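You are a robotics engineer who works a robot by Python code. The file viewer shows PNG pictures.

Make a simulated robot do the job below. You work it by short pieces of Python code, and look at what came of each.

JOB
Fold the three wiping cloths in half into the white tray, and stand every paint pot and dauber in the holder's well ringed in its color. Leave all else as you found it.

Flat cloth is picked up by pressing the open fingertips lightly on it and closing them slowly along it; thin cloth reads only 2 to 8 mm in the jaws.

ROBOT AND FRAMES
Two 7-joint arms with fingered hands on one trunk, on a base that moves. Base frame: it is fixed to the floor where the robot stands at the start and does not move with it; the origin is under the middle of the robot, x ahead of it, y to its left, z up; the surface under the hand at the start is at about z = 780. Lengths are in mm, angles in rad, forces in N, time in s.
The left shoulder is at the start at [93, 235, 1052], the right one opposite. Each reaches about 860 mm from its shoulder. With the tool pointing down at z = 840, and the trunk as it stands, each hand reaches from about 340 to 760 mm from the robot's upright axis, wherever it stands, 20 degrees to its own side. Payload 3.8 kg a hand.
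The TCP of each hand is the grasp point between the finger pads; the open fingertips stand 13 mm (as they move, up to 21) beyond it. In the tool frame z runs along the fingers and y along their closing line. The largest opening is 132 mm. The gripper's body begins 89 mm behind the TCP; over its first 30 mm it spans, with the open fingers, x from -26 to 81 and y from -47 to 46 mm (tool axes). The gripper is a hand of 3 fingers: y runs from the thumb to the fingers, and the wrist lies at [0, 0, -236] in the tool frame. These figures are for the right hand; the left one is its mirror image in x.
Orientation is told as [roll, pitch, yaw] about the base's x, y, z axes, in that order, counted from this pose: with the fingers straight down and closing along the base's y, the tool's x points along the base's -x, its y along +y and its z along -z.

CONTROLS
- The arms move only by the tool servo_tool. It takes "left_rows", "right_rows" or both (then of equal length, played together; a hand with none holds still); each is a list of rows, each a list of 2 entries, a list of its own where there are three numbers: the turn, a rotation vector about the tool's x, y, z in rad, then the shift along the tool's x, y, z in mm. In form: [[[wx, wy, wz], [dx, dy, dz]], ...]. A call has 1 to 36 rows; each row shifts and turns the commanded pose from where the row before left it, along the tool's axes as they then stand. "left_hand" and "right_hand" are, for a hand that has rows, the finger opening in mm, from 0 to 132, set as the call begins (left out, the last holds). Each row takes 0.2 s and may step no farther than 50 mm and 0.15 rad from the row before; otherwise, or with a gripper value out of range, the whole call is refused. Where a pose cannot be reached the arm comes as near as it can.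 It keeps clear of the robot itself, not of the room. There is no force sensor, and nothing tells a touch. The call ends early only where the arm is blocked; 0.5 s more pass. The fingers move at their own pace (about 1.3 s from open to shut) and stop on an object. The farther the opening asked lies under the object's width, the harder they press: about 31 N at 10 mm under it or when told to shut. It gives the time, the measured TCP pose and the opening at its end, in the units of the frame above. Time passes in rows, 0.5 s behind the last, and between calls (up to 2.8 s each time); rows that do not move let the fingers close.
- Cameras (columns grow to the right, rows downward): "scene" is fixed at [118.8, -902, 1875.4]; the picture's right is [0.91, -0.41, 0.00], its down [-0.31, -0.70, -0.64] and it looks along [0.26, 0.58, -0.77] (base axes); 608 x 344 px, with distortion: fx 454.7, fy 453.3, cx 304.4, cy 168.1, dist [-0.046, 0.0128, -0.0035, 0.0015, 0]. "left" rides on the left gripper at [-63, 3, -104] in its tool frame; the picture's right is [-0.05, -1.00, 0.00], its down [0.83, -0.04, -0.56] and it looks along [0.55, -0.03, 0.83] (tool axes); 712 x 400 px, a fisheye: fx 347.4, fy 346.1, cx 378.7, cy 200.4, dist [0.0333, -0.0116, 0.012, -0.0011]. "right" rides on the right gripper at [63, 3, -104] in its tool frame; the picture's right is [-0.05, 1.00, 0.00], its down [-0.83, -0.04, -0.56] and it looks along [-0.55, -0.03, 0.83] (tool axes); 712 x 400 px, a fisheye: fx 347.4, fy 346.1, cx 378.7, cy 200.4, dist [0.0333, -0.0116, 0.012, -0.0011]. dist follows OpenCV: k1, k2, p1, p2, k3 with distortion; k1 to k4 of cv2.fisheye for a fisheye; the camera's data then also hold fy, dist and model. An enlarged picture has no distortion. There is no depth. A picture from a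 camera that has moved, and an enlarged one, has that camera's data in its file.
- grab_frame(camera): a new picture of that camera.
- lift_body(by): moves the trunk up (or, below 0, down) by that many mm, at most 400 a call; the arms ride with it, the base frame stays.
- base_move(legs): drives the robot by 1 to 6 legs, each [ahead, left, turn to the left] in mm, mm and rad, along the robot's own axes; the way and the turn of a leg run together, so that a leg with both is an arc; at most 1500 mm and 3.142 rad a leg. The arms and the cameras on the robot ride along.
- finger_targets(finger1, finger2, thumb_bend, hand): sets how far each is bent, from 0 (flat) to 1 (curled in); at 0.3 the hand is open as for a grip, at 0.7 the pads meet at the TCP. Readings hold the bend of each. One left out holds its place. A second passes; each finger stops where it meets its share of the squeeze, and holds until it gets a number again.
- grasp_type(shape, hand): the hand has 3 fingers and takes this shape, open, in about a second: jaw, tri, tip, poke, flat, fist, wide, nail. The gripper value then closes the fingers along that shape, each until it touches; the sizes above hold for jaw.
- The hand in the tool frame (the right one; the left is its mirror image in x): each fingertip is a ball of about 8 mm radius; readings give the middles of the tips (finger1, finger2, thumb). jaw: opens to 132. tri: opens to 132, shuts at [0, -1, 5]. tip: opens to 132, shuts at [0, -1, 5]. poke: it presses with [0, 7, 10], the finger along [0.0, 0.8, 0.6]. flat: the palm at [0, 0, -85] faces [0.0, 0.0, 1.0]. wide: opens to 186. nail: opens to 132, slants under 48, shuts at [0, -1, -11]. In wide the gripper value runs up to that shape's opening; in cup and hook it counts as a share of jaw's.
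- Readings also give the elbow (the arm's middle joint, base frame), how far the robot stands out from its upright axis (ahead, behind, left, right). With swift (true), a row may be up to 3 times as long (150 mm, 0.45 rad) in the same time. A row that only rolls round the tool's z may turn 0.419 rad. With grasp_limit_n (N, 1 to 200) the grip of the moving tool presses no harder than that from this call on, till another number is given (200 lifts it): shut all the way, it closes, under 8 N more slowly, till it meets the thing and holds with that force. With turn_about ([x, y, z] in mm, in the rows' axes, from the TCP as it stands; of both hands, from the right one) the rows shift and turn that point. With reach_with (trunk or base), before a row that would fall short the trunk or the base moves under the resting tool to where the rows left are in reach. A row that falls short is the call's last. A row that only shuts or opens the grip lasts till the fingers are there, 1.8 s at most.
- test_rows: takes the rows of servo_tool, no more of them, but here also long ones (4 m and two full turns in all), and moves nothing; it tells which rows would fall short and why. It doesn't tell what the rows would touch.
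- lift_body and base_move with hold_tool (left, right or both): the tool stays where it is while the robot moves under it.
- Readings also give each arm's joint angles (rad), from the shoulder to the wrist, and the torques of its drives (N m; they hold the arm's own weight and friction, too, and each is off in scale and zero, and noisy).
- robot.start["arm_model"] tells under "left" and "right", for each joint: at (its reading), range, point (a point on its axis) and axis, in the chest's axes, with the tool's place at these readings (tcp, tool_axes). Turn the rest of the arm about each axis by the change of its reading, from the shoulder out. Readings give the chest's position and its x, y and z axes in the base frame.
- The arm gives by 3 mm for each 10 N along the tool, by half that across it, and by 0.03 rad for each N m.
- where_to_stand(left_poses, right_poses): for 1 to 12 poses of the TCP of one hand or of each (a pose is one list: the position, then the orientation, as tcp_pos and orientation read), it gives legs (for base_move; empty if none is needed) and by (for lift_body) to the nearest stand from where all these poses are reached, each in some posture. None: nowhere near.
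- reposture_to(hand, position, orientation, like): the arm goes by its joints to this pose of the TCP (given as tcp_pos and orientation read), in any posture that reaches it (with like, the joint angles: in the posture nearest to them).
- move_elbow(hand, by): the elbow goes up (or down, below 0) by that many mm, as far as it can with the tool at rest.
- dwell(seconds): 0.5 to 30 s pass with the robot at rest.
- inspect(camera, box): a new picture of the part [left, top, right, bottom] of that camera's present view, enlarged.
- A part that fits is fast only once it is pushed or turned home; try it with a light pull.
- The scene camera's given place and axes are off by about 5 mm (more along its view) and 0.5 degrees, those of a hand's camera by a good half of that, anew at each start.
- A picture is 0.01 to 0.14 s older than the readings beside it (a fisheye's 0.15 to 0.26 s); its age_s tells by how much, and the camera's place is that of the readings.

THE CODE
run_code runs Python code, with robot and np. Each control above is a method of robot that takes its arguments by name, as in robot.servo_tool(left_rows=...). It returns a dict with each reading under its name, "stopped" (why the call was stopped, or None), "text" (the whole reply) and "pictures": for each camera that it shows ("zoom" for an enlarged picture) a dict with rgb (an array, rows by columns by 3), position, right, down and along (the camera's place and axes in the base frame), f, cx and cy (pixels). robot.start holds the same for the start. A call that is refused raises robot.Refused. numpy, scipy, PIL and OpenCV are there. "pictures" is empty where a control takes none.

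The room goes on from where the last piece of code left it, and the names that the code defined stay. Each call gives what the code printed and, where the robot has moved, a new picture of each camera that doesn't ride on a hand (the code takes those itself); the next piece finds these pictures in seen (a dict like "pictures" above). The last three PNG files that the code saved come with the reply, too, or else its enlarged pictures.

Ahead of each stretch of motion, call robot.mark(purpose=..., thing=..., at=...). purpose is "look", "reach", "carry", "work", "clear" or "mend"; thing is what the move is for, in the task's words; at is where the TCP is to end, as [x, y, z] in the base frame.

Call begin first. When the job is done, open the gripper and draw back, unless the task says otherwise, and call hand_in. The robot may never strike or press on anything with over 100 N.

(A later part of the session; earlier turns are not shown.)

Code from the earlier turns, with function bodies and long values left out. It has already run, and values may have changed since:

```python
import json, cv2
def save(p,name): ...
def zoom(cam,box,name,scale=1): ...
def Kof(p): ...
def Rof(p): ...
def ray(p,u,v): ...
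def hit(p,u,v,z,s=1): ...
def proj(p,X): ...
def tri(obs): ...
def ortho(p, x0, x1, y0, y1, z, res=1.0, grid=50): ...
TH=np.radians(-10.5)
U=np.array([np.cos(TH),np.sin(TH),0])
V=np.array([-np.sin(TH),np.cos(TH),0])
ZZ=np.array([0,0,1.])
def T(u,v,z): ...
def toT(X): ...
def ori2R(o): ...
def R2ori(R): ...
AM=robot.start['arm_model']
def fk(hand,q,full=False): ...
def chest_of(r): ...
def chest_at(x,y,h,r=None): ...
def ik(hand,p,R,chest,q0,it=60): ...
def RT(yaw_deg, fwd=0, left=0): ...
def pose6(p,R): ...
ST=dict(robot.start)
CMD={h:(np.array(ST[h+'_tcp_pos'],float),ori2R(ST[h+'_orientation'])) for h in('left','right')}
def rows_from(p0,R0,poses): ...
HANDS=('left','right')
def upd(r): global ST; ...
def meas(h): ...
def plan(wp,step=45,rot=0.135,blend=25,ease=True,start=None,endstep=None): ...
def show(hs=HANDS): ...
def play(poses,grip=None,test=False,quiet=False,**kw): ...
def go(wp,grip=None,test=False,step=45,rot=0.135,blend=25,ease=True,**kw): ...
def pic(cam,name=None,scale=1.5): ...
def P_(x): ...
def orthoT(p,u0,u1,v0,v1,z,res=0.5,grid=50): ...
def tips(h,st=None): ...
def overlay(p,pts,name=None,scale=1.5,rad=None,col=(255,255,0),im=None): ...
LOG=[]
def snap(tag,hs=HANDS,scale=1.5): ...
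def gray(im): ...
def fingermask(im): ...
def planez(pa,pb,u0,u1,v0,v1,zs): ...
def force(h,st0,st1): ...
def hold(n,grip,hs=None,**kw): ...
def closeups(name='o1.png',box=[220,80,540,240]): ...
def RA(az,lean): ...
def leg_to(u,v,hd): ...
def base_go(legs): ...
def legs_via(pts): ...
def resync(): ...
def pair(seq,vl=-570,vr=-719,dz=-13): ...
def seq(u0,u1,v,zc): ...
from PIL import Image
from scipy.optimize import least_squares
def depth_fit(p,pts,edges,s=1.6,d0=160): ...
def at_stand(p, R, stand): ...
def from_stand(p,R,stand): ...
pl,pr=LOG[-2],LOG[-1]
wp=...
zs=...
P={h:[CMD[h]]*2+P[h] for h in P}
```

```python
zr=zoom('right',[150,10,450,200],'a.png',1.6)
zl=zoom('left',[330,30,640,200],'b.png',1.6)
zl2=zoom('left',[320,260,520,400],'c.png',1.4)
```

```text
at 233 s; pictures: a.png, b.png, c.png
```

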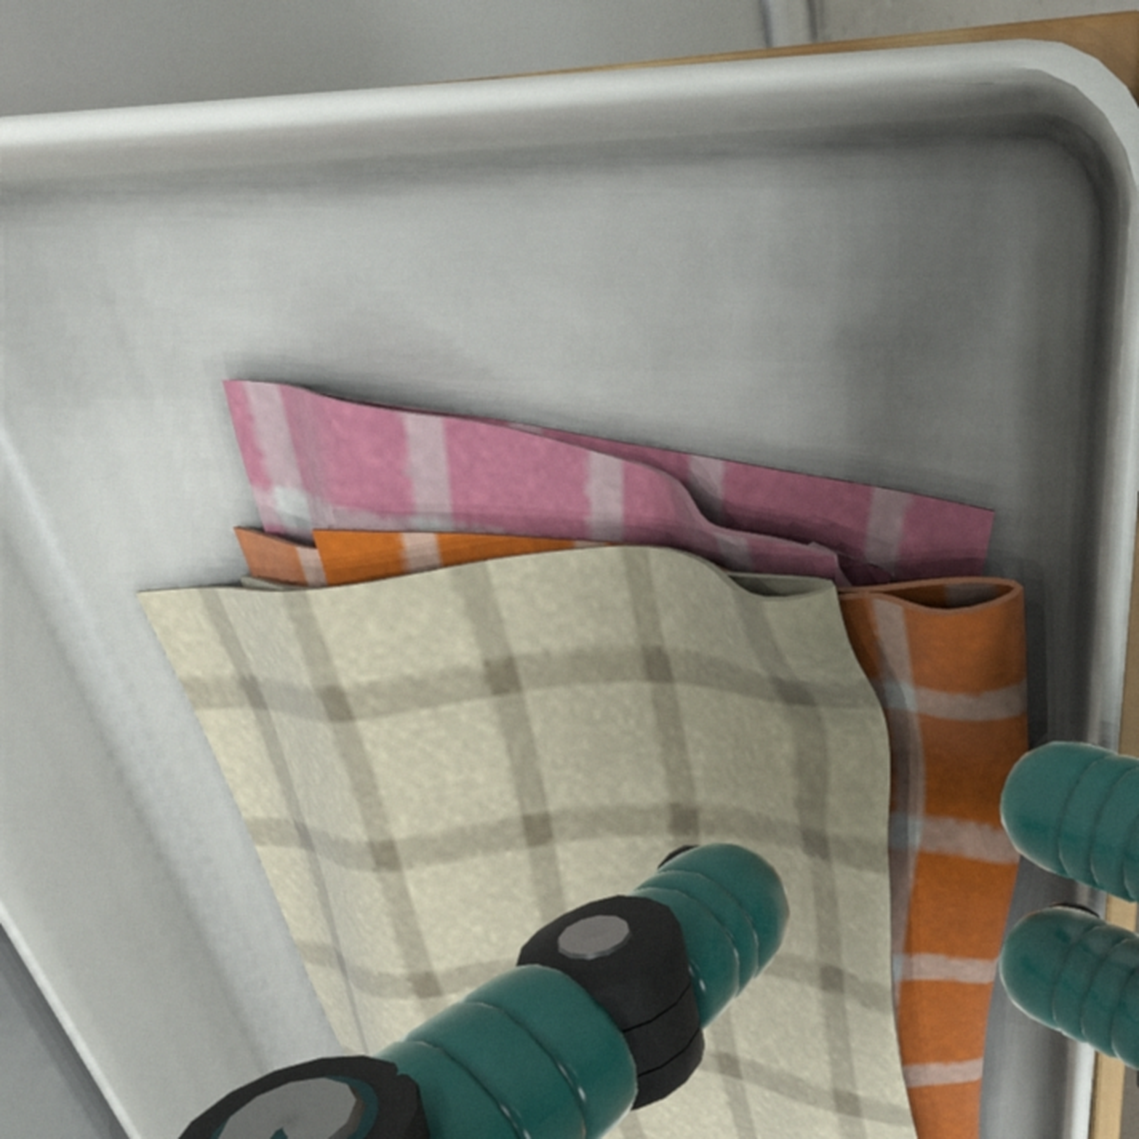

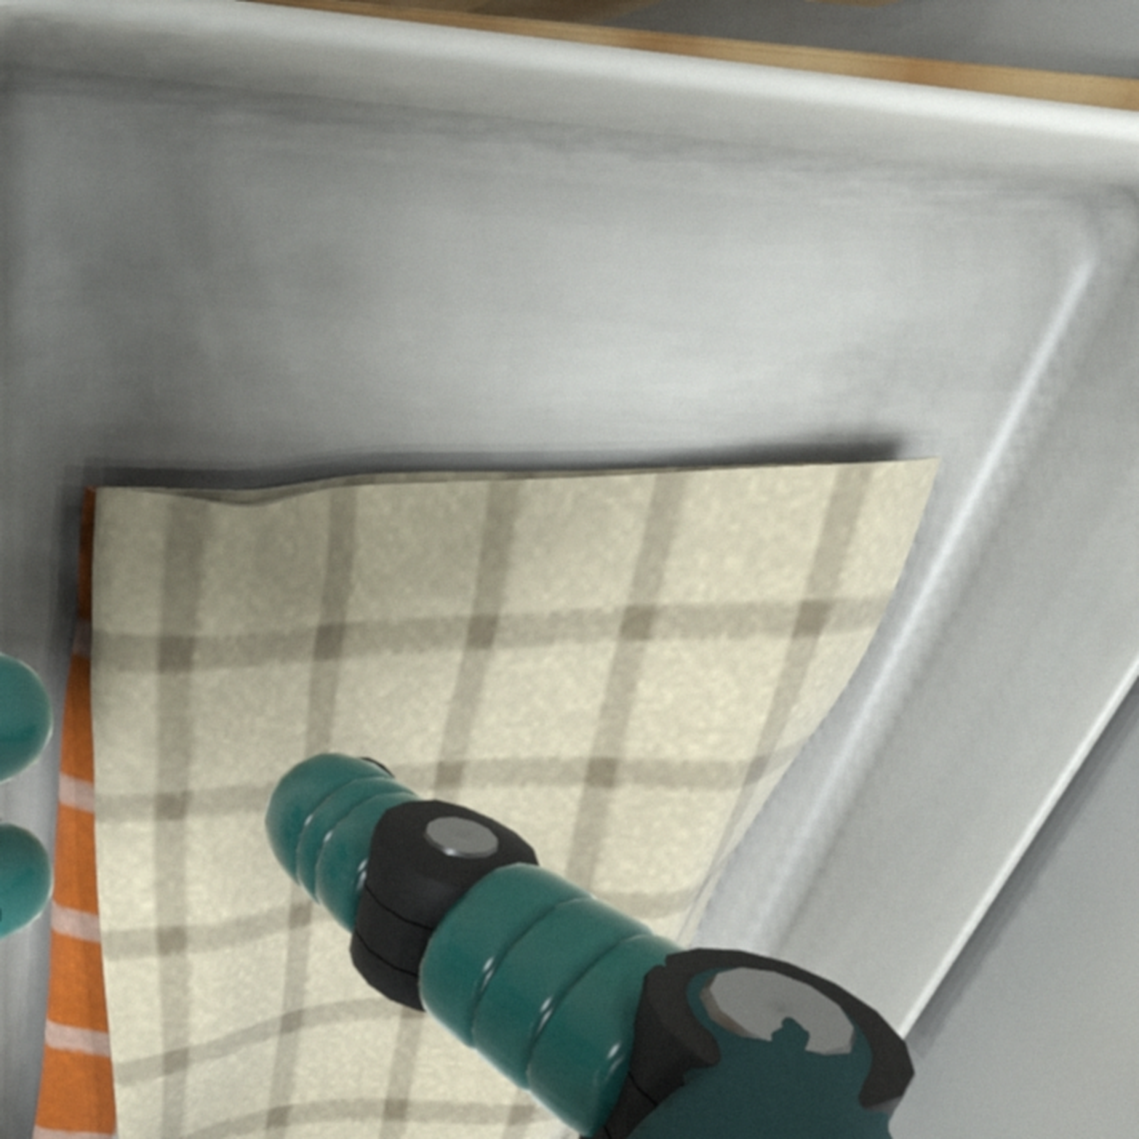

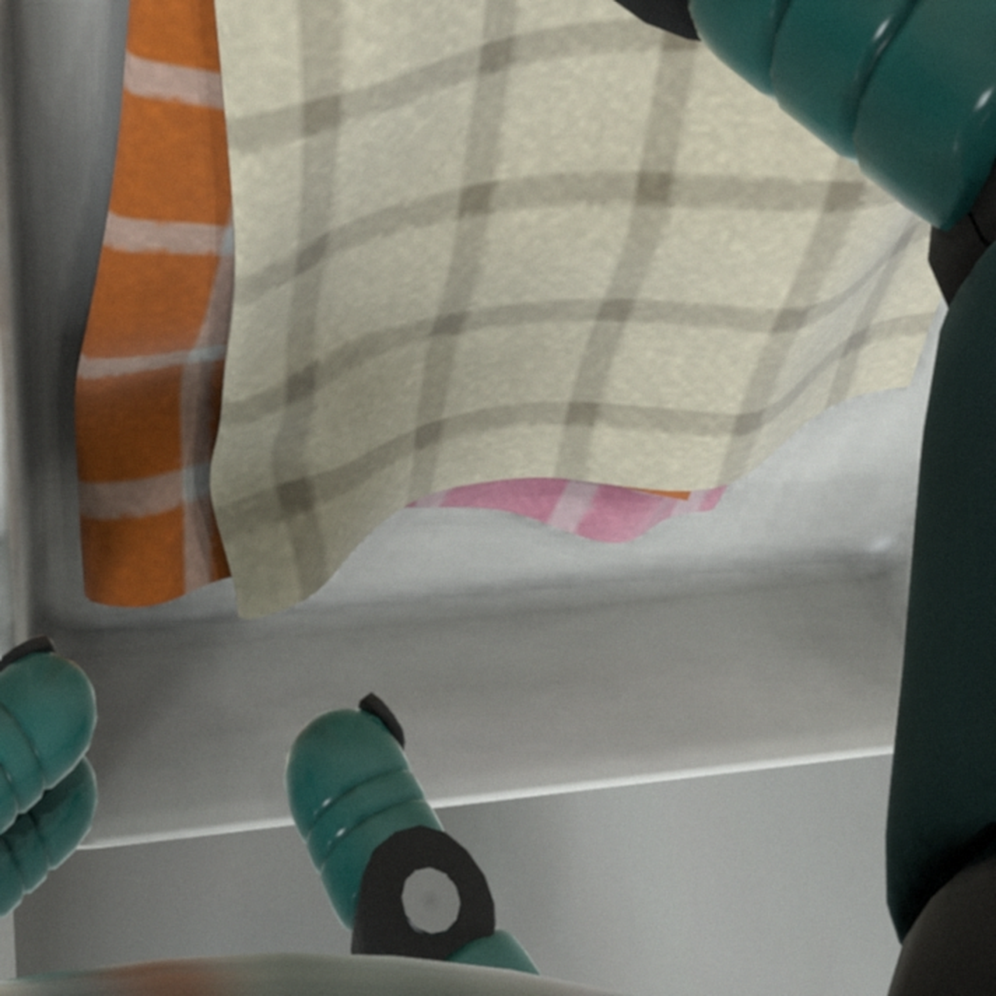

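```python
X,e=tri([(zr,835,583,1.6),(zl2,245,617,1.4)]); print('grey fold corner',np.round(toT(X)),e)
def toolpose(h,st): return np.array(st[h+'_tcp_pos']),ori2R(st[h+'_orientation'])
def ball_outline(c,o,r=8,n=72):
    d=c-o; L=np.linalg.norm(d); d/=L; a=np.cross(d,[0.3,0.2,1]); a/=np.linalg.norm(a); b=np.cross(d,a)
    t=np.linspace(0,2*np.pi,n); return c-d*r*r/L+r*np.sqrt(1-(r/L)**2)*(np.outer(np.cos(t),a)+np.outer(np.sin(t),b))
ZC={}
ims=[]
for h in HANDS:
    z=robot.inspect(camera=h,box=[300,100,460,240])['pictures']['zoom']; z['st']=dict(ST); z['hand']=h; ZC[h]=z
    im=z['rgb'].copy(); p,R=toolpose(h,ST); o=np.array(z['position'])
    print(h,np.round(ST[h+'_fingertips'],1).tolist(),'cam in tool',np.round(R.T@(o-p),1))
    for c in tips(h):
        uv=proj(z,ball_outline(c,o)); cv2.polylines(im,[np.round(uv*8).astype(np.int32)],True,(255,255,0),1,cv2.LINE_AA,3)
    ims.append(im)
Image.fromarray(np.hstack(ims)).save('a.png')
print([(i,p['tag'],p['hand'][0],round(p['st'][p['hand']+'_gripper_width']) if p['hand']+'_gripper_width' in p['st'] else None) for i,p in enumerate(LOG) if 'st' in p][:200])
print([k for k in ST if k.startswith('left')])
```

```text
grey fold corner [ 595. -747.  863.] [1.4, 1.4]
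left [[-12.3, 21.3, 5.6], [12.0, 20.8, 4.9], [0.2, -22.8, 4.1]] cam in tool [ -63.3    5.5 -103.8]
right [[11.6, 21.1, 5.9], [-12.4, 20.6, 4.7], [0.7, -22.3, 3.8]] cam in tool [  62.2    2.3 -104. ]
Traceback (most recent call last):
  File "code130", line 16, in <module>
    print([(i,p['tag'],p['hand'][0],round(p['st'][p['hand']+'_gripper_width']) if p['hand']+'_gripper_width' in p['st'] else None) for i,p in enumerate(LOG) if 'st' in p][:200])
              ~^^^^^^^
KeyError: 'tag'
at 233 s; pictures: a.png
```

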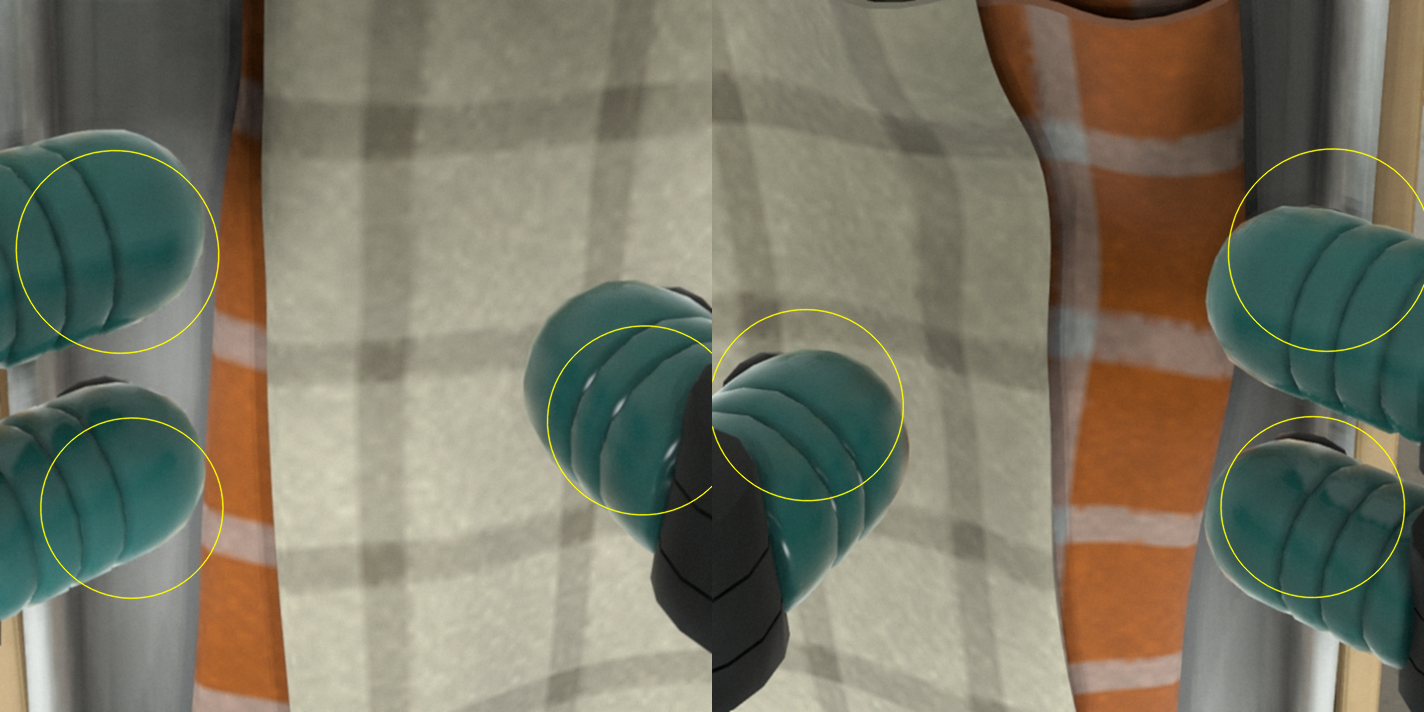

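```python
CAMOFF={'left':np.array([-1.4,-3.0,0.]),'right':np.array([-0.9,3.1,0.])}  # where things appear, minus where they are told (camera right, down, along)
def fix(p,h):
    # picture with the camera's place corrected; the offset is kept in the tool frame
    if p.get('fixed'): return p
    st=p.get('st',ST); tp,R=toolpose(h,st)
    q=dict(p); q['position']=(np.array(p['position'])-R@CT[h]).tolist(); q['fixed']=True; q['hand']=h; q['st']=dict(st); return q
CT={}
for h in HANDS:
    tp,R=toolpose(h,ZC[h]['st']); CT[h]=R.T@(Rof(ZC[h])@CAMOFF[h]); print(h,np.round(CT[h],1))
pl,pr=[fix(p,p['hand']) for p in LOG[-2:]]
tl,tr=tips('left'),tips('right')
def perp(p,px,X):
    d=ray(p,(px[0]+.5)/1.5-.5,(px[1]+.5)/1.5-.5); d/=np.linalg.norm(d); v=X-np.array(p['position']); return v-d*(v@d)
def res(dl): return np.r_[perp(pl,(586,589),tr[2]+dl),perp(pl,(491,572),tr[1]+dl),perp(pr,(527,574),tl[2]-dl),perp(pr,(622,558),tl[1]-dl)]
s=least_squares(res,np.zeros(3)); print('right->left frame',np.round(toT(s.x),1),np.round(s.fun,1))
DRL=s.x
zrf=fix(zr,'right'); zrf['position']=(np.array(zrf['position'])+DRL).tolist(); zlf=fix(zl2,'left')
for nm,a,b in [('fold corner',(835,583),(245,617)),('x11',(795,690),(297,495)),('x12',(655,665),(428,433)),('x13',(500,675),(582,415)),('x14',(338,703),(748,425)),('x21',(815,843),(300,385)),('x22',(683,818),(448,323)),('x23',(538,828),(612,308)),('hem corner',(140,592),(910,387)),('orange corner',(1020,585),(88,598))]:
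    X,e=tri([(zrf,*a,1.6),(zlf,*b,1.4)]); print(nm,np.round(toT(X)),e)
```

```text
left [-2.4  1.5  1.7]
right [-2.5 -1.  -1.7]
right->left frame [ 3.8 -4.7  5.3] [ 1.6 -0.3  0.6  0.2  0.  -0.1  0.9 -0.3  0.1  0.9  0.   0.3]
fold corner [ 598. -754.  863.] [0.3, 0.3]
x11 [ 607. -735.  853.] [0.2, 0.2]
x12 [ 633. -736.  843.] [0.0, 0.0]
x13 [ 661. -734.  843.] [0.5, 0.5]
x14 [ 689. -731.  850.] [1.3, 1.3]
x21 [ 607. -708.  851.] [0.1, 0.1]
x22 [ 633. -707.  842.] [0.2, 0.2]
x23 [ 661. -705.  843.] [0.4, 0.4]
hem corner [ 732. -746.  835.] [1.7, 1.7]
orange corner [ 572. -752.  858.] [0.8, 0.8]
at 233 s; pictures: none, as the robot has not moved
```

```python
def heights(p,grid,s,L=30.6):
    o=np.array(p['position']); g=np.array(grid,float); 
    for i in range(len(g)-1):
        row=[]
        for j in range(len(g[0])-1):
            q=[hit(p,*g[a][b],840,s) for a,b in ((i,j),(i,j+1),(i+1,j+1),(i+1,j))]
            A=0.5*abs(np.cross(q[2]-q[0],q[3]-q[1])[2]); k=L/np.sqrt(A); c=o+(np.mean(q,0)-o)*k; row.append(np.round(toT(c)).astype(int).tolist())
        print(row)
heights(fix(zl,'left'),[[(175,655),(328,640),(482,630),(636,621),(812,617)],[(173,805),(315,790),(450,775),(600,772),(757,765)]],1.6)
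heights(zlf,[[(320,118),(495,55)],[(313,248),(477,198)],[(300,385),(448,323)],[(297,495),(428,433)]],1.4)
zr2=zoom('right',[260,230,440,370],'a.png',1.4)
```

```text
[[620, -582, 828], [650, -580, 828], [675, -574, 837], [697, -568, 850]]
[[627, -685, 824]]
[[625, -713, 830]]
[[627, -755, 824]]
at 233 s; pictures: a.png
```

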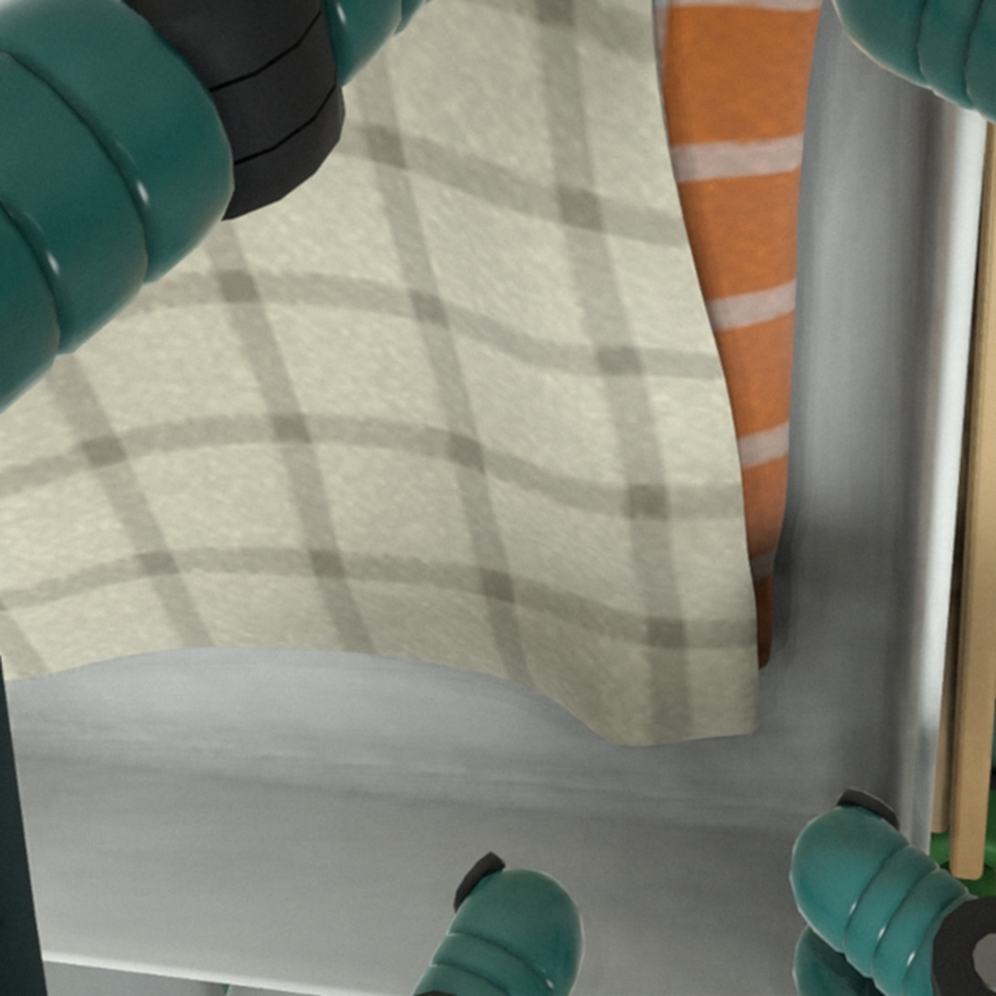

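```python
zr2f=fix(zr2,'right'); zr2f['position']=(np.array(zr2f['position'])+DRL).tolist(); zlg=fix(zl,'left')
for nm,a,b in [('fold corner',(757,733),(97,488)),('edge line1',(670,742),(190,498)),('x11',(665,632),(175,655)),('x12',(497,585),(328,640)),('x13',(325,563),(482,630)),('x14',(157,563),(636,621)),('x21',(648,500),(173,805)),('x23',(292,428),(450,775)),('x24',(103,450),(600,772))]:
    X,e=tri([(zr2f,*a,1.4),(zlg,*b,1.6)]); print(nm,np.round(toT(X)),e)
for nm,p,px,z in (('rim near L',pl,(447,200),856),('rim near R',pr,(667,150),851)): print(nm,np.round(toT(hit(p,*px,z,1.5))))
# rim height: far left corner of the rim from both
```

```text
fold corner [ 587. -535.  846.] [0.3, 0.3]
edge line1 [ 601. -536.  849.] [0.4, 0.4]
x11 [ 601. -561.  847.] [0.3, 0.3]
x12 [ 628. -560.  841.] [0.6, 0.6]
x13 [ 657. -559.  839.] [0.7, 0.7]
x14 [ 685. -557.  841.] [0.7, 0.7]
x21 [ 602. -590.  846.] [0.5, 0.5]
x23 [ 658. -589.  838.] [1.0, 1.0]
x24 [ 687. -586.  843.] [0.8, 0.8]
rim near L [ 559. -564.  856.]
rim near R [ 557. -741.  851.]
at 233 s; pictures: none, as the robot has not moved
```

```python
G={(p['tag'],p['hand'][0]):p for p in LOG if 'tag' in p}
a,b=G['o7','l'],G['o7','r']
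for nm,pa,pb in [('left knee/ankle',(190,50),(935,185)),('right',(205,200),(960,45)),('left foot tip',(278,25),(847,120)),('right foot tip',(288,122),(857,25))]:
    X,e=tri([(a,*pa,1.5),(b,*pb,1.5)]); print(nm,np.round(toT(X)-[0.5,-648,0]),e)
zl=zoom('left',[0,20,260,330],'a.png',1.5)
zr=zoom('right',[500,0,712,300],'b.png',1.5)
zs=zoom('scene',[0,180,300,344],'c.png',1.3)
```

```text
left knee/ankle [105.  98. 429.] [8.8, 8.8]
right [ 116. -100.  469.] [1.9, 1.9]
left foot tip [133.  98.  81.] [1.1, 1.1]
right foot tip [140. -92. 104.] [2.4, 2.4]
at 233 s; pictures: a.png, b.png, c.png
```

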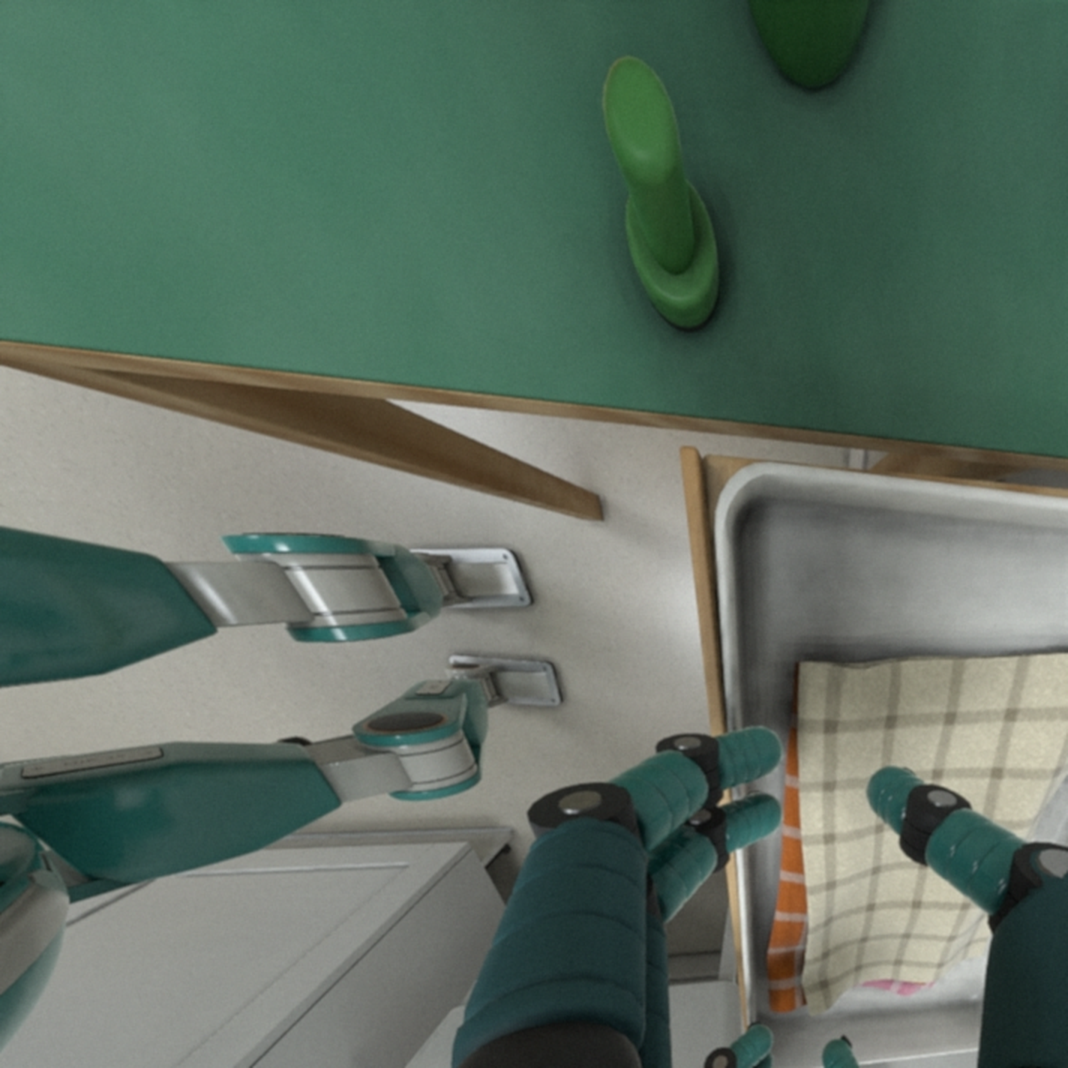

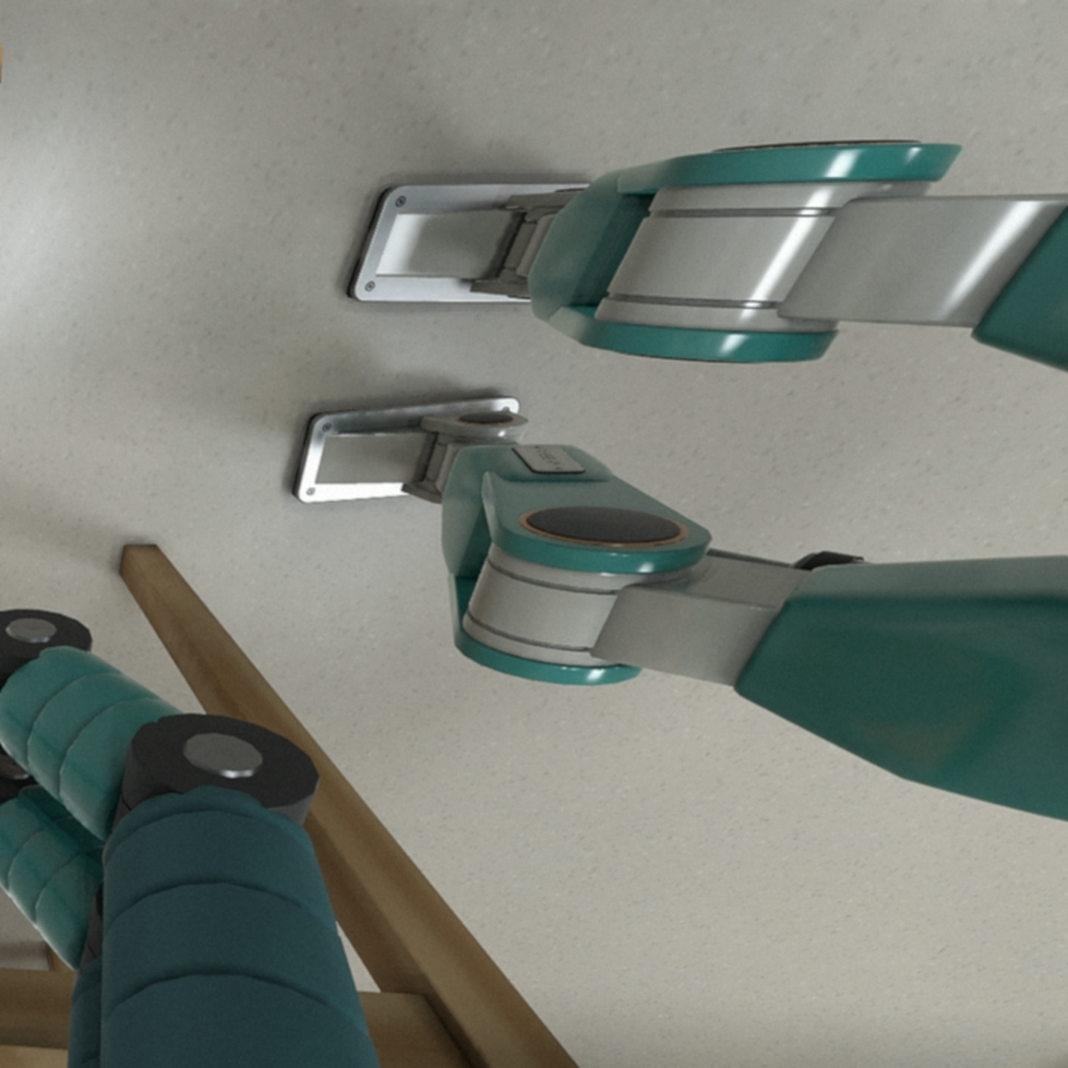

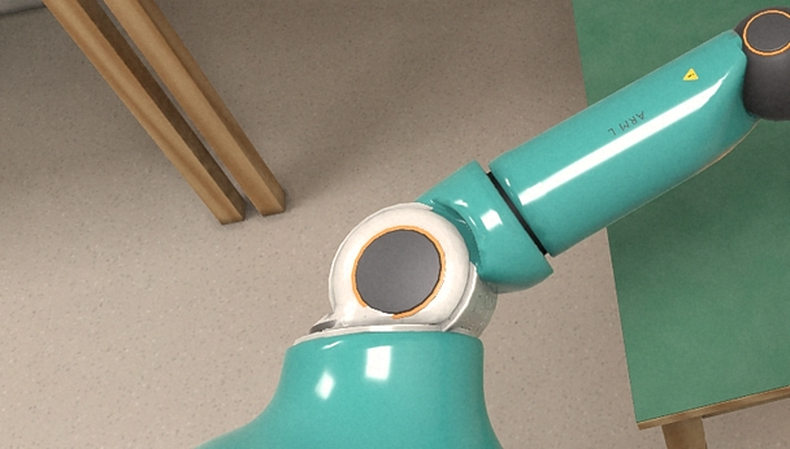

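```python
SB=(10,-205,TH-np.radians(30))
b=T(SB[0],SB[1],0); ch=chest_at(b[0],b[1],SB[2])
q0=np.array(ST['left_joint angles'])
print(np.round(AM['left']['range'],2).tolist())
for nm,u,v in [('green P',592,-368),('blue P',700,-374),('green D',553,-423),('purple well',678,-282),('red well',660,-5),('red dwell',602,-8),('purple dwell',620,-288),('orange P',702,171),('yellow D',699,251),('red D',561,70),('blue D',558,256)]:
    out=[]
    for yaw in (0,45,90,135,180):
        ok=True;q=q0
        for z in (900,820):
            q,ep,er,_=ik('left',T(u,v,z),RT(yaw),ch,q); ok&=ep<1 and er<0.01
        out.append(f'{yaw}:{"ok" if ok else "NO"} q4 {q[3]:.2f} q7 {q[6]:.2f}')
    print(nm,' | '.join(out))
```

```text
[[-1.15, 2.97], [-0.4, 2.57], [-2.57, 2.57], [0.03, 2.51], [-2.86, 2.86], [-2.01, 2.01], [-3.0, 3.0]]
green P 0:ok q4 1.46 q7 -0.12 | 45:ok q4 1.46 q7 0.67 | 90:ok q4 1.46 q7 1.45 | 135:ok q4 1.46 q7 2.24 | 180:ok q4 1.45 q7 2.91
blue P 0:ok q4 0.81 q7 -0.57 | 45:ok q4 0.81 q7 0.22 | 90:ok q4 0.81 q7 1.01 | 135:ok q4 0.81 q7 1.79 | 180:ok q4 0.81 q7 2.58
green D 0:ok q4 1.40 q7 -0.01 | 45:ok q4 1.40 q7 0.77 | 90:ok q4 1.40 q7 1.56 | 135:ok q4 1.40 q7 2.34 | 180:ok q4 1.39 q7 2.81
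purple well 0:ok q4 1.31 q7 -0.43 | 45:ok q4 1.31 q7 0.36 | 90:ok q4 1.31 q7 1.14 | 135:ok q4 1.31 q7 1.93 | 180:ok q4 1.31 q7 2.71
red well 0:ok q4 1.67 q7 -0.80 | 45:ok q4 1.67 q7 -0.01 | 90:ok q4 1.67 q7 0.77 | 135:ok q4 1.67 q7 1.56 | 180:ok q4 1.69 q7 2.33
red dwell 0:ok q4 1.90 q7 -0.71 | 45:ok q4 1.90 q7 0.09 | 90:ok q4 1.90 q7 0.87 | 135:ok q4 1.90 q7 1.66 | 180:ok q4 1.94 q7 2.46
purple dwell 0:ok q4 1.57 q7 -0.22 | 45:ok q4 1.57 q7 0.56 | 90:ok q4 1.57 q7 1.35 | 135:ok q4 1.57 q7 2.13 | 180:ok q4 1.58 q7 2.90
orange P 0:ok q4 1.19 q7 -1.40 | 45:ok q4 1.19 q7 -0.61 | 90:ok q4 1.19 q7 0.17 | 135:ok q4 1.19 q7 0.96 | 180:ok q4 1.21 q7 1.74
yellow D 0:ok q4 0.92 q7 -1.62 | 45:ok q4 0.91 q7 -0.83 | 90:ok q4 0.91 q7 -0.05 | 135:ok q4 0.94 q7 0.69 | 180:ok q4 0.95 q7 1.47
red D 0:ok q4 1.98 q7 -0.78 | 45:ok q4 1.98 q7 0.00 | 90:ok q4 1.97 q7 0.80 | 135:ok q4 1.97 q7 1.58 | 180:ok q4 1.97 q7 2.37
blue D 0:ok q4 1.62 q7 -1.37 | 45:ok q4 1.61 q7 -0.58 | 90:ok q4 1.62 q7 0.19 | 135:ok q4 1.62 q7 0.99 | 180:ok q4 1.61 q7 1.78
at 233 s; pictures: none, as the robot has not moved
```

```python
hp=at_stand(T(592,-368,900),RT(90),SB); print(np.round(toT(hp[0])))
wp={'left':[hp],'right':[(T(400,-880,910),RT(70,0))]}
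L=legs_via([(-36,-608,TH-np.radians(4)),(-68,-528,TH-np.radians(10)),(-68,-400,TH-np.radians(18)),(-42,-290,TH-np.radians(25)),SB]); print(np.round(L,2))
if go(wp,test=True):
    robot.mark(purpose='reach',thing='green paint pot',at=list(T(592,-368,900)))
    go(wp,grip={'left':56,'right':60},grasp_limit_n=200)
    base_go(L); resync()
    snap('p0',['left'])
    z1=zoom('left',[180,0,580,200],'a.png',1.5)
```

```text
[ 583. -505.  900.]
[[-35.2  45.5  -0.1]
 [-41.5  75.5  -0.1]
 [-31.  124.3  -0.1]
 [-16.1 111.9  -0.1]
 [  6.9  99.4  -0.1]]
7 rows: every row is in reach
left uvz [ 583.5 -505.3  900. ] err [ 0.3 -0.   0. ] rot err [0.003, -0.002, -0.001] w 55.8 q [2.05, 0.97, -1.25, 1.44, -1.46, 1.68, 1.46] elb [ 383.2 -284.7 1102.1]
right uvz [ 400.5 -879.4  910.2] err [0.5 0.6 0.2] rot err [0.002, -0.001, -0.003] w 59.5 q [1.96, 1.52, -1.13, 2.25, 1.87, -1.61, -1.57] elb [  269.6 -1148.1  1125. ]
clock 234.6 chest [-74.3, -649.6, 1050.5] base [-121.7, -643.3, -0.184] stopped None
left uvz [ 589.5 -373.7  900. ] err [-5.9 -1.9  0. ] rot err [0.001, -0.005, -0.005] w 55.8 q [2.06, 0.97, -1.25, 1.44, -1.46, 1.68, 1.46] elb [ 528.9  -82.  1102. ]
right uvz [ 242.7 -603.8  910.5] err [-6.1  0.1  0.5] rot err [-0.001, -0.002, -0.002] w 59.5 q [1.96, 1.52, -1.13, 2.26, 1.86, -1.61, -1.58] elb [  -4.9 -769.9 1126. ]
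clock 240.4 chest [8.6, -234.2, 1050.7] base [-24.1, -206.1, -0.71] stopped None
base uv [  13.9 -207.     0. ] -40.680003454288446
at 240 s; pictures: scene, l_p0.png, a.png
```

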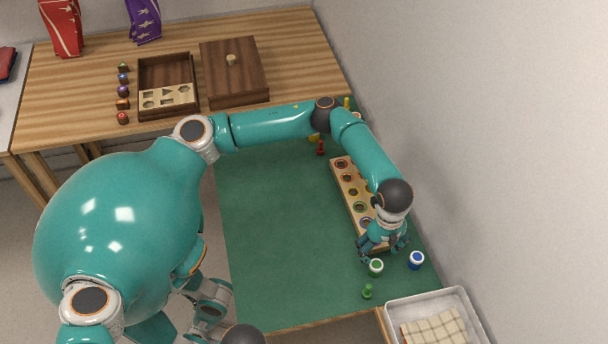

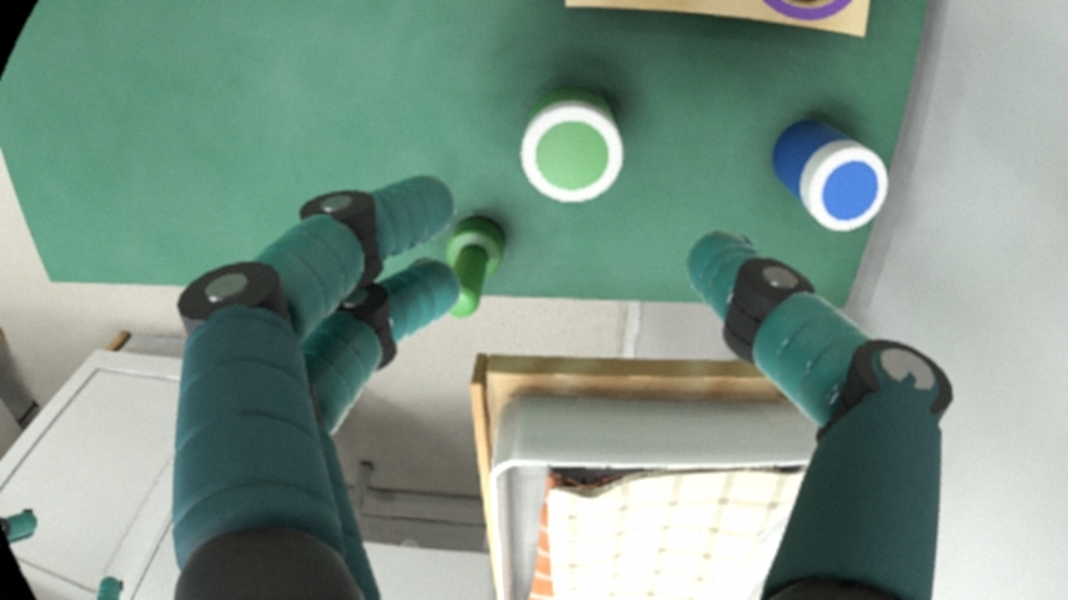

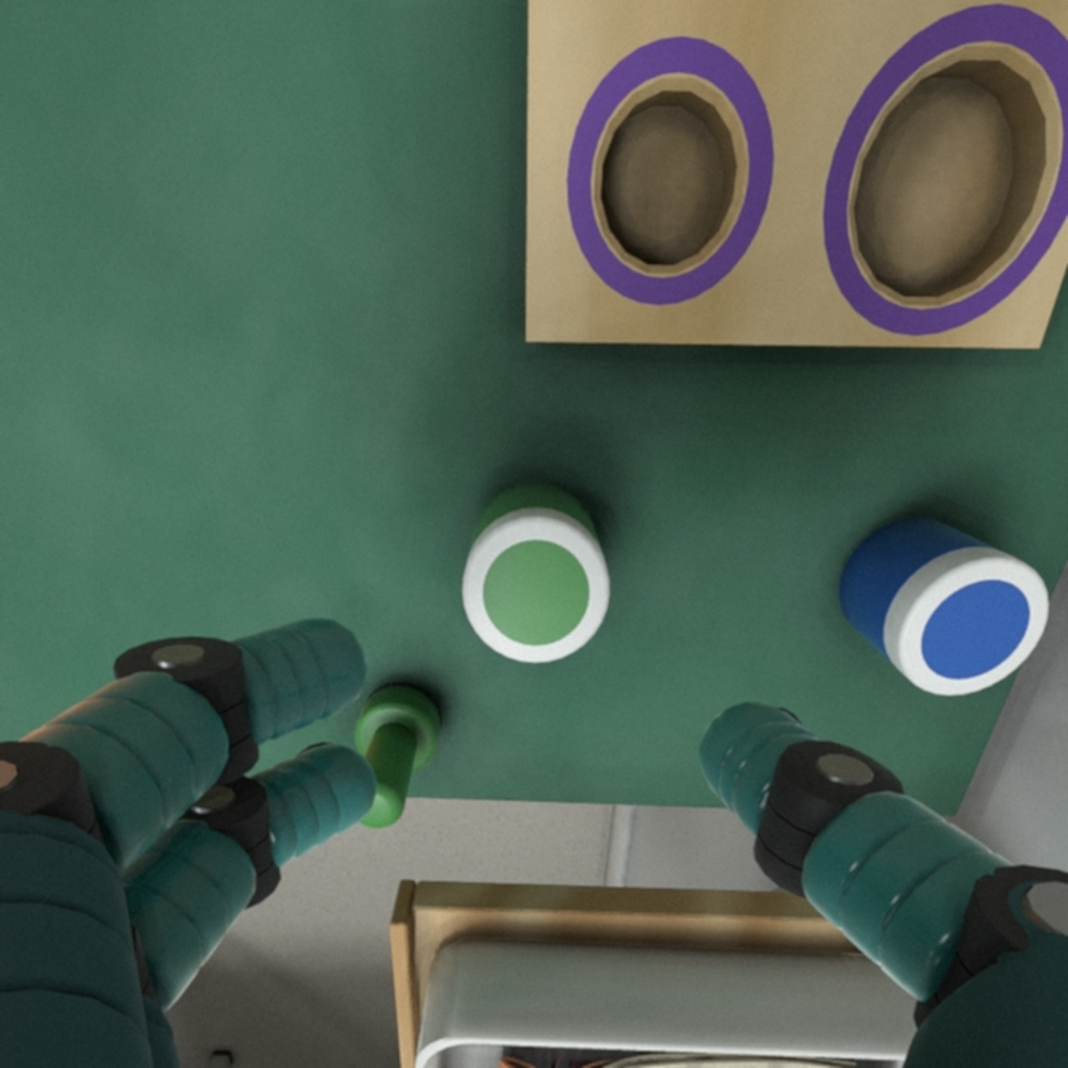

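```python
from scipy.ndimage import map_coordinates,gaussian_filter1d
def look(box,h='left'):
    z=robot.inspect(camera=h,box=[int(b) for b in box])['pictures']['zoom']; z['st']=dict(ST); return fix(z,h)
def fisheye_now(h='left'):
    tp,R=toolpose(h,ST); b=G['o7',h[0]]; tp0,R0=toolpose(h,b['st']); q={k:v for k,v in b.items() if k!='rgb'}
    M=R@R0.T; q['position']=tp+M@(np.array(b['position'])-tp0)
    for k in ('right','down','along'): q[k]=M@np.array(b[k])
    return q
def look_at(X,half=60,h='left'):
    c=proj(fisheye_now(h),np.array([X]))[0]
    x=np.clip(c[0],half,712-half); y=c[1]
    if y<half*0.5: hh=12; y=max(y,hh); half=half+max(0,hh-c[1]); x=np.clip(c[0],half,712-half); return look([x-half,y-hh,x+half,y+hh],h)
    hh=min(half,y,400-y); return look([x-half,y-hh,x+half,y+hh],h)
def sample(p,P):
    uv=proj(p,P.reshape(-1,3)); im=p['rgb'].astype(np.float32)
    out=np.stack([map_coordinates(im[...,k],[uv[:,1],uv[:,0]],order=1,cval=np.nan) for k in range(3)],-1)
    return out.reshape(P.shape[:-1]+(3,))
def circfit(p,u,v,z,r,w=4,ang=(0,360),it=3,sign=None,fixr=False):
    a=np.radians(np.linspace(ang[0],ang[1],120,endpoint=False)); D=np.stack([np.cos(a),np.sin(a)],1)
    for k in range(it):
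        rs=np.arange(r-w,r+w,0.05); Q=np.array([u,v])+D[:,None,:]*rs[None,:,None]
        S=sample(p,Q[...,:1]*U+Q[...,1:]*V+z*ZZ)
        g=gaussian_filter1d(S,5,axis=1,order=1)
        g=np.linalg.norm(g,axis=2) if sign is None else g@np.array(sign,float)
        g=np.nan_to_num(g); j=g.argmax(1); gm=g.max(1); ok=(gm>0.35*np.percentile(gm,75))&(j>2)&(j<len(rs)-3)
        pts=Q[np.arange(len(a)),j][ok]
        r0=r
        s=least_squares(lambda x:np.hypot(pts[:,0]-x[0],pts[:,1]-x[1])-(r0 if fixr else x[2]),[u,v,r],loss='cauchy',f_scale=0.2)
        u,v,r=s.x; r=r0 if fixr else r; w=max(w*0.45,0.9)
    n=int((abs(s.fun)<0.35).sum())
    return dict(u=u,v=v,z=z,r=r,n=n)
def draw(p,cs,name=None,scale=1.0):
    im=p['rgb'].copy(); t=np.linspace(0,2*np.pi,90)
    for c in cs:
        P=(c['u']+c['r']*np.cos(t))[:,None]*U+(c['v']+c['r']*np.sin(t))[:,None]*V+c['z']*ZZ
        cv2.polylines(im,[np.round(proj(p,P)*8).astype(np.int32)],True,(255,0,255) if c.get('col') is None else c['col'],1,cv2.LINE_AA,3)
    if name: Image.fromarray(im).resize((int(im.shape[1]*scale),int(im.shape[0]*scale)),Image.LANCZOS).save(name)
    return im
def fmt(c): return {k:(round(float(x),2) if not isinstance(x,(int,tuple)) else x) for k,x in c.items()}
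z1f=fix(z1,'left'); z1f['st']=dict(ST)
for nm,px,z in (('green disc',(536,593),826),('blue disc',(975,630),826),('purple small',(670,175),806),('purple big',(955,175),806),('green D base',(398,730),792)): print(nm,np.round(toT(hit(z1f,*px,z,1.5)),1))
g=toT(hit(z1f,536,593,826,1.5)); zg=look_at(T(*g),45); cg=circfit(zg,g[0],g[1],826,13,3); print('green',fmt(cg)); cg2=circfit(zg,cg['u'],cg['v'],825,18.3,2,ang=(170,370)); print(fmt(cg2))
b=toT(hit(z1f,975,630,826,1.5)); zb=look_at(T(*b),50); cb=circfit(zb,b[0],b[1],826,13,3); print('blue',fmt(cb))
w=toT(hit(z1f,670,175,806,1.5)); W=toT(hit(z1f,955,175,806,1.5)); zw=look([300,0,640,24])
cs=[circfit(zw,w[0],w[1],806,22,3),circfit(zw,w[0],w[1],806,16.5,1.5),circfit(zw,W[0],W[1],806,26.5,3),circfit(zw,W[0],W[1],806,21,1.5)]
for c in cs: print(fmt(c))
Image.fromarray(np.hstack([draw(zg,[cg,cg2]),draw(zb,[cb])])).save('a.png'); draw(zw,cs,'b.png',1.5);
```

```text
green disc [ 591.1 -370.2  826. ]
blue disc [ 703.  -375.2  826. ]
purple small [ 615.3 -288.   806. ]
purple big [ 674.6 -285.4  806. ]
green D base [ 549.1 -428.   792. ]
green {'u': 591.15, 'v': -370.72, 'z': 826, 'r': 13.2, 'n': 120}
{'u': 591.13, 'v': -370.71, 'z': 825, 'r': 18.12, 'n': 120}
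blue {'u': 703.13, 'v': -375.57, 'z': 826, 'r': 13.22, 'n': 120}
{'u': 615.28, 'v': -288.9, 'z': 806, 'r': 21.31, 'n': 120}
{'u': 615.25, 'v': -288.93, 'z': 806, 'r': 16.38, 'n': 120}
{'u': 674.58, 'v': -287.05, 'z': 806, 'r': 26.43, 'n': 120}
{'u': 674.23, 'v': -285.85, 'z': 806, 'r': 20.41, 'n': 73}
at 240 s; pictures: a.png, b.png
```

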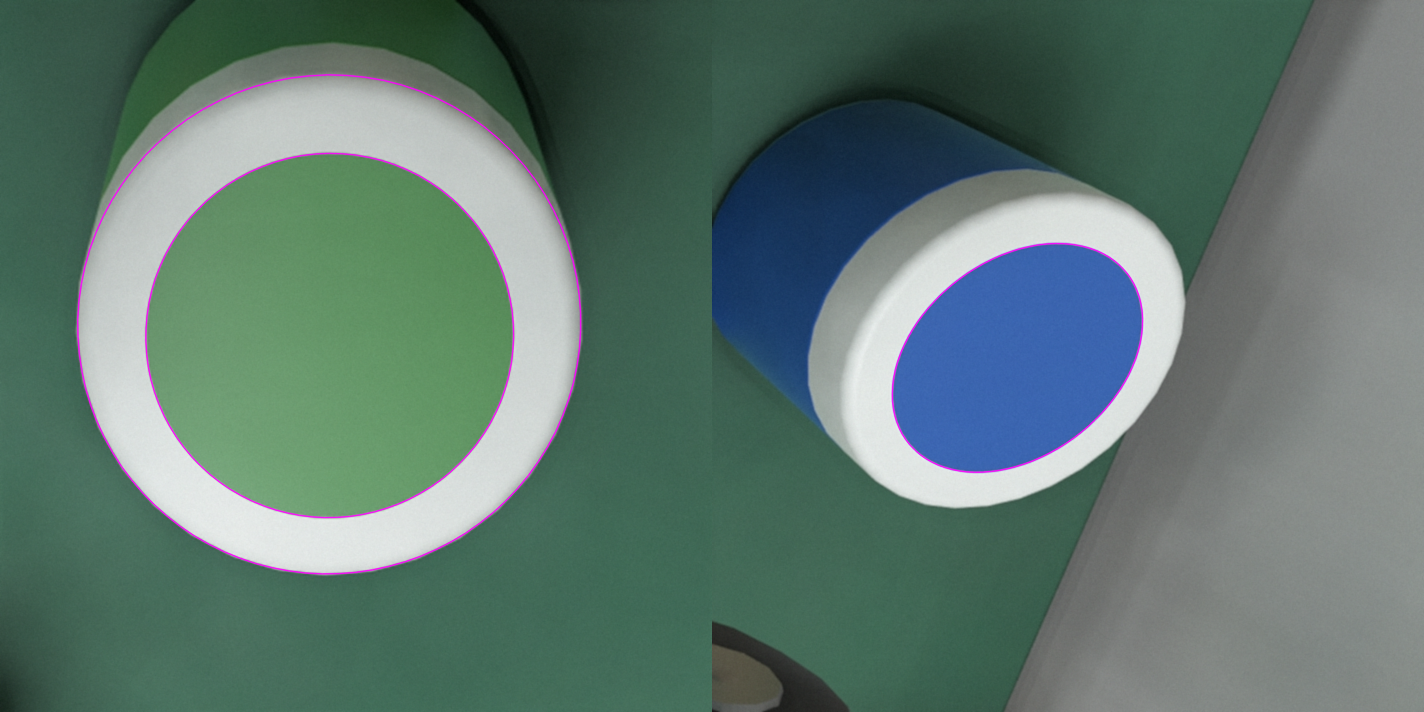

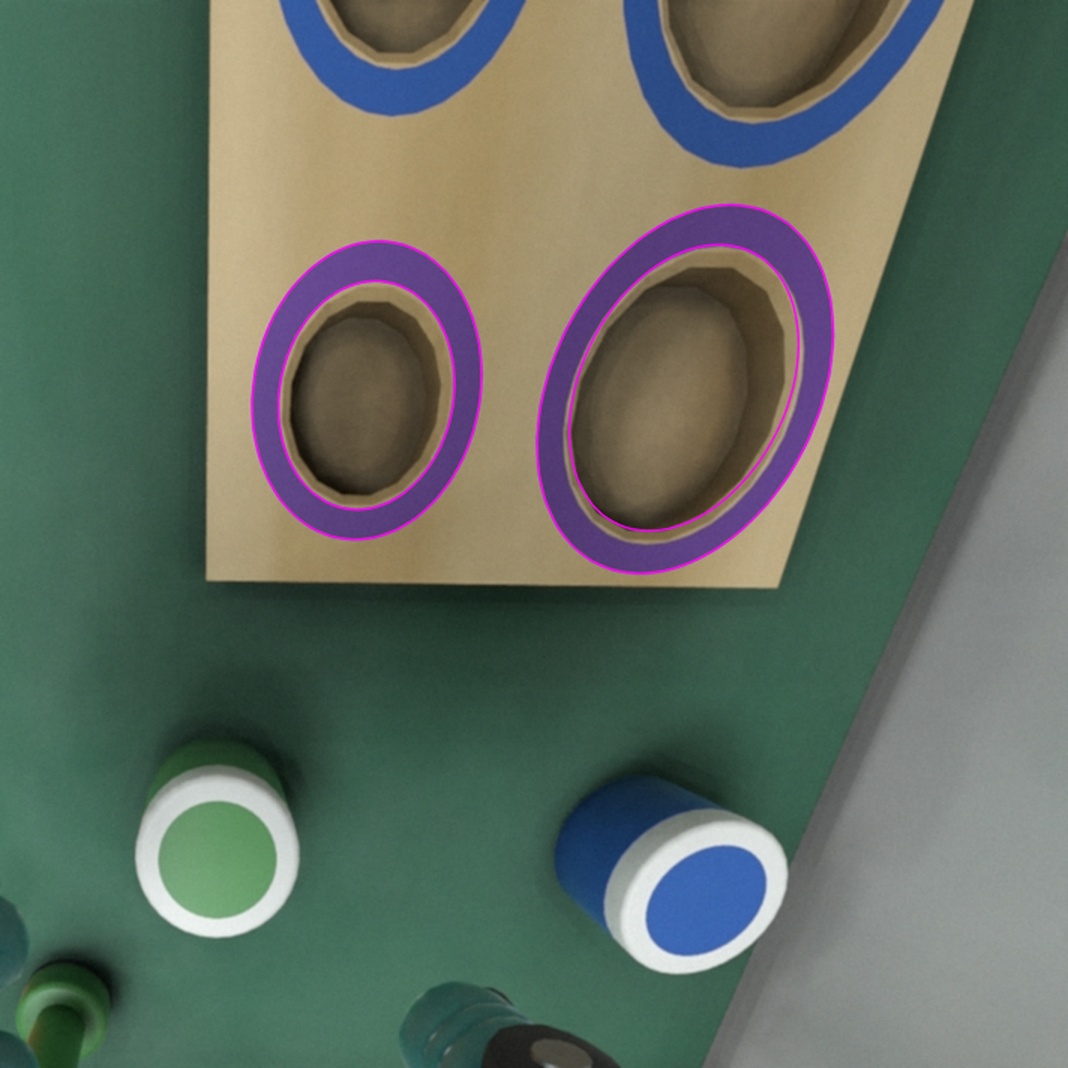

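```python
def solve_zr(p,pts,u,v,s=1,z0=790):
    def f(x):
        q=np.array([toT(hit(p,a,b,x[0],s)) for a,b in pts]); return np.hypot(q[:,0]-u,q[:,1]-v)-x[1]
    r=least_squares(f,[z0,18]); return np.round(r.x,1),np.round(r.fun,1)
print('well floor',solve_zr(zw,[(690,283),(725,300),(745,350),(745,400),(730,455),(700,500)],674.58,-287.05,1.5))
print('well top',solve_zr(zw,[(690,268),(735,268),(768,290),(785,345),(770,440),(735,490),(690,523),(645,530),(600,510),(573,440),(590,360),(640,290)],674.58,-287.05,1.5,804))
print('small top',solve_zr(zw,[(360,301),(390,302),(420,320),(440,380),(425,450),(370,493),(340,493),(300,460),(291,410),(315,335)],615.28,-288.9,1.5,804))
print('blue bottom',solve_zr(zw,[(640,777),(600,785),(572,815),(556,850),(560,880)],703.13,-375.57,1.5,780))
print('blue lid low',solve_zr(zb,[(320,169),(250,180),(190,218),(130,280),(100,345),(98,400)],703.13,-375.57,1,816))
zd=look_at(T(550,-426,805),45); 
Image.fromarray(zd['rgb']).resize((1068,1068),Image.LANCZOS).save('a.png')
zr=look([150,100,350,300],'right'); Image.fromarray(zr['rgb']).save('b.png')
```

```text
well floor (array([789.1,  20.9]), array([-0.5,  0. , -0.4, -0.3,  0.5,  0.7]))
well top (array([805.2,  19.4]), array([-0.2, -0.2, -0.1, -0.5,  0.4,  0.4,  0.3, -0.3, -0.3, -0.1,  0.2,  0.5]))
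small top (array([805.2,  14.1]), array([-0.1, -0. ,  0.2, -0.1,  0.1, -0.1,  0.1,  0.4, -0.2, -0.4]))
blue bottom (array([780.3,  17.6]), array([-0.2,  0.6, -0.5, -0. ,  0.1]))
blue lid low (array([818. ,  19.1]), array([-0.2,  0.3, -0.2, -0.1,  0.1,  0.1]))
at 240 s; pictures: a.png, b.png
```

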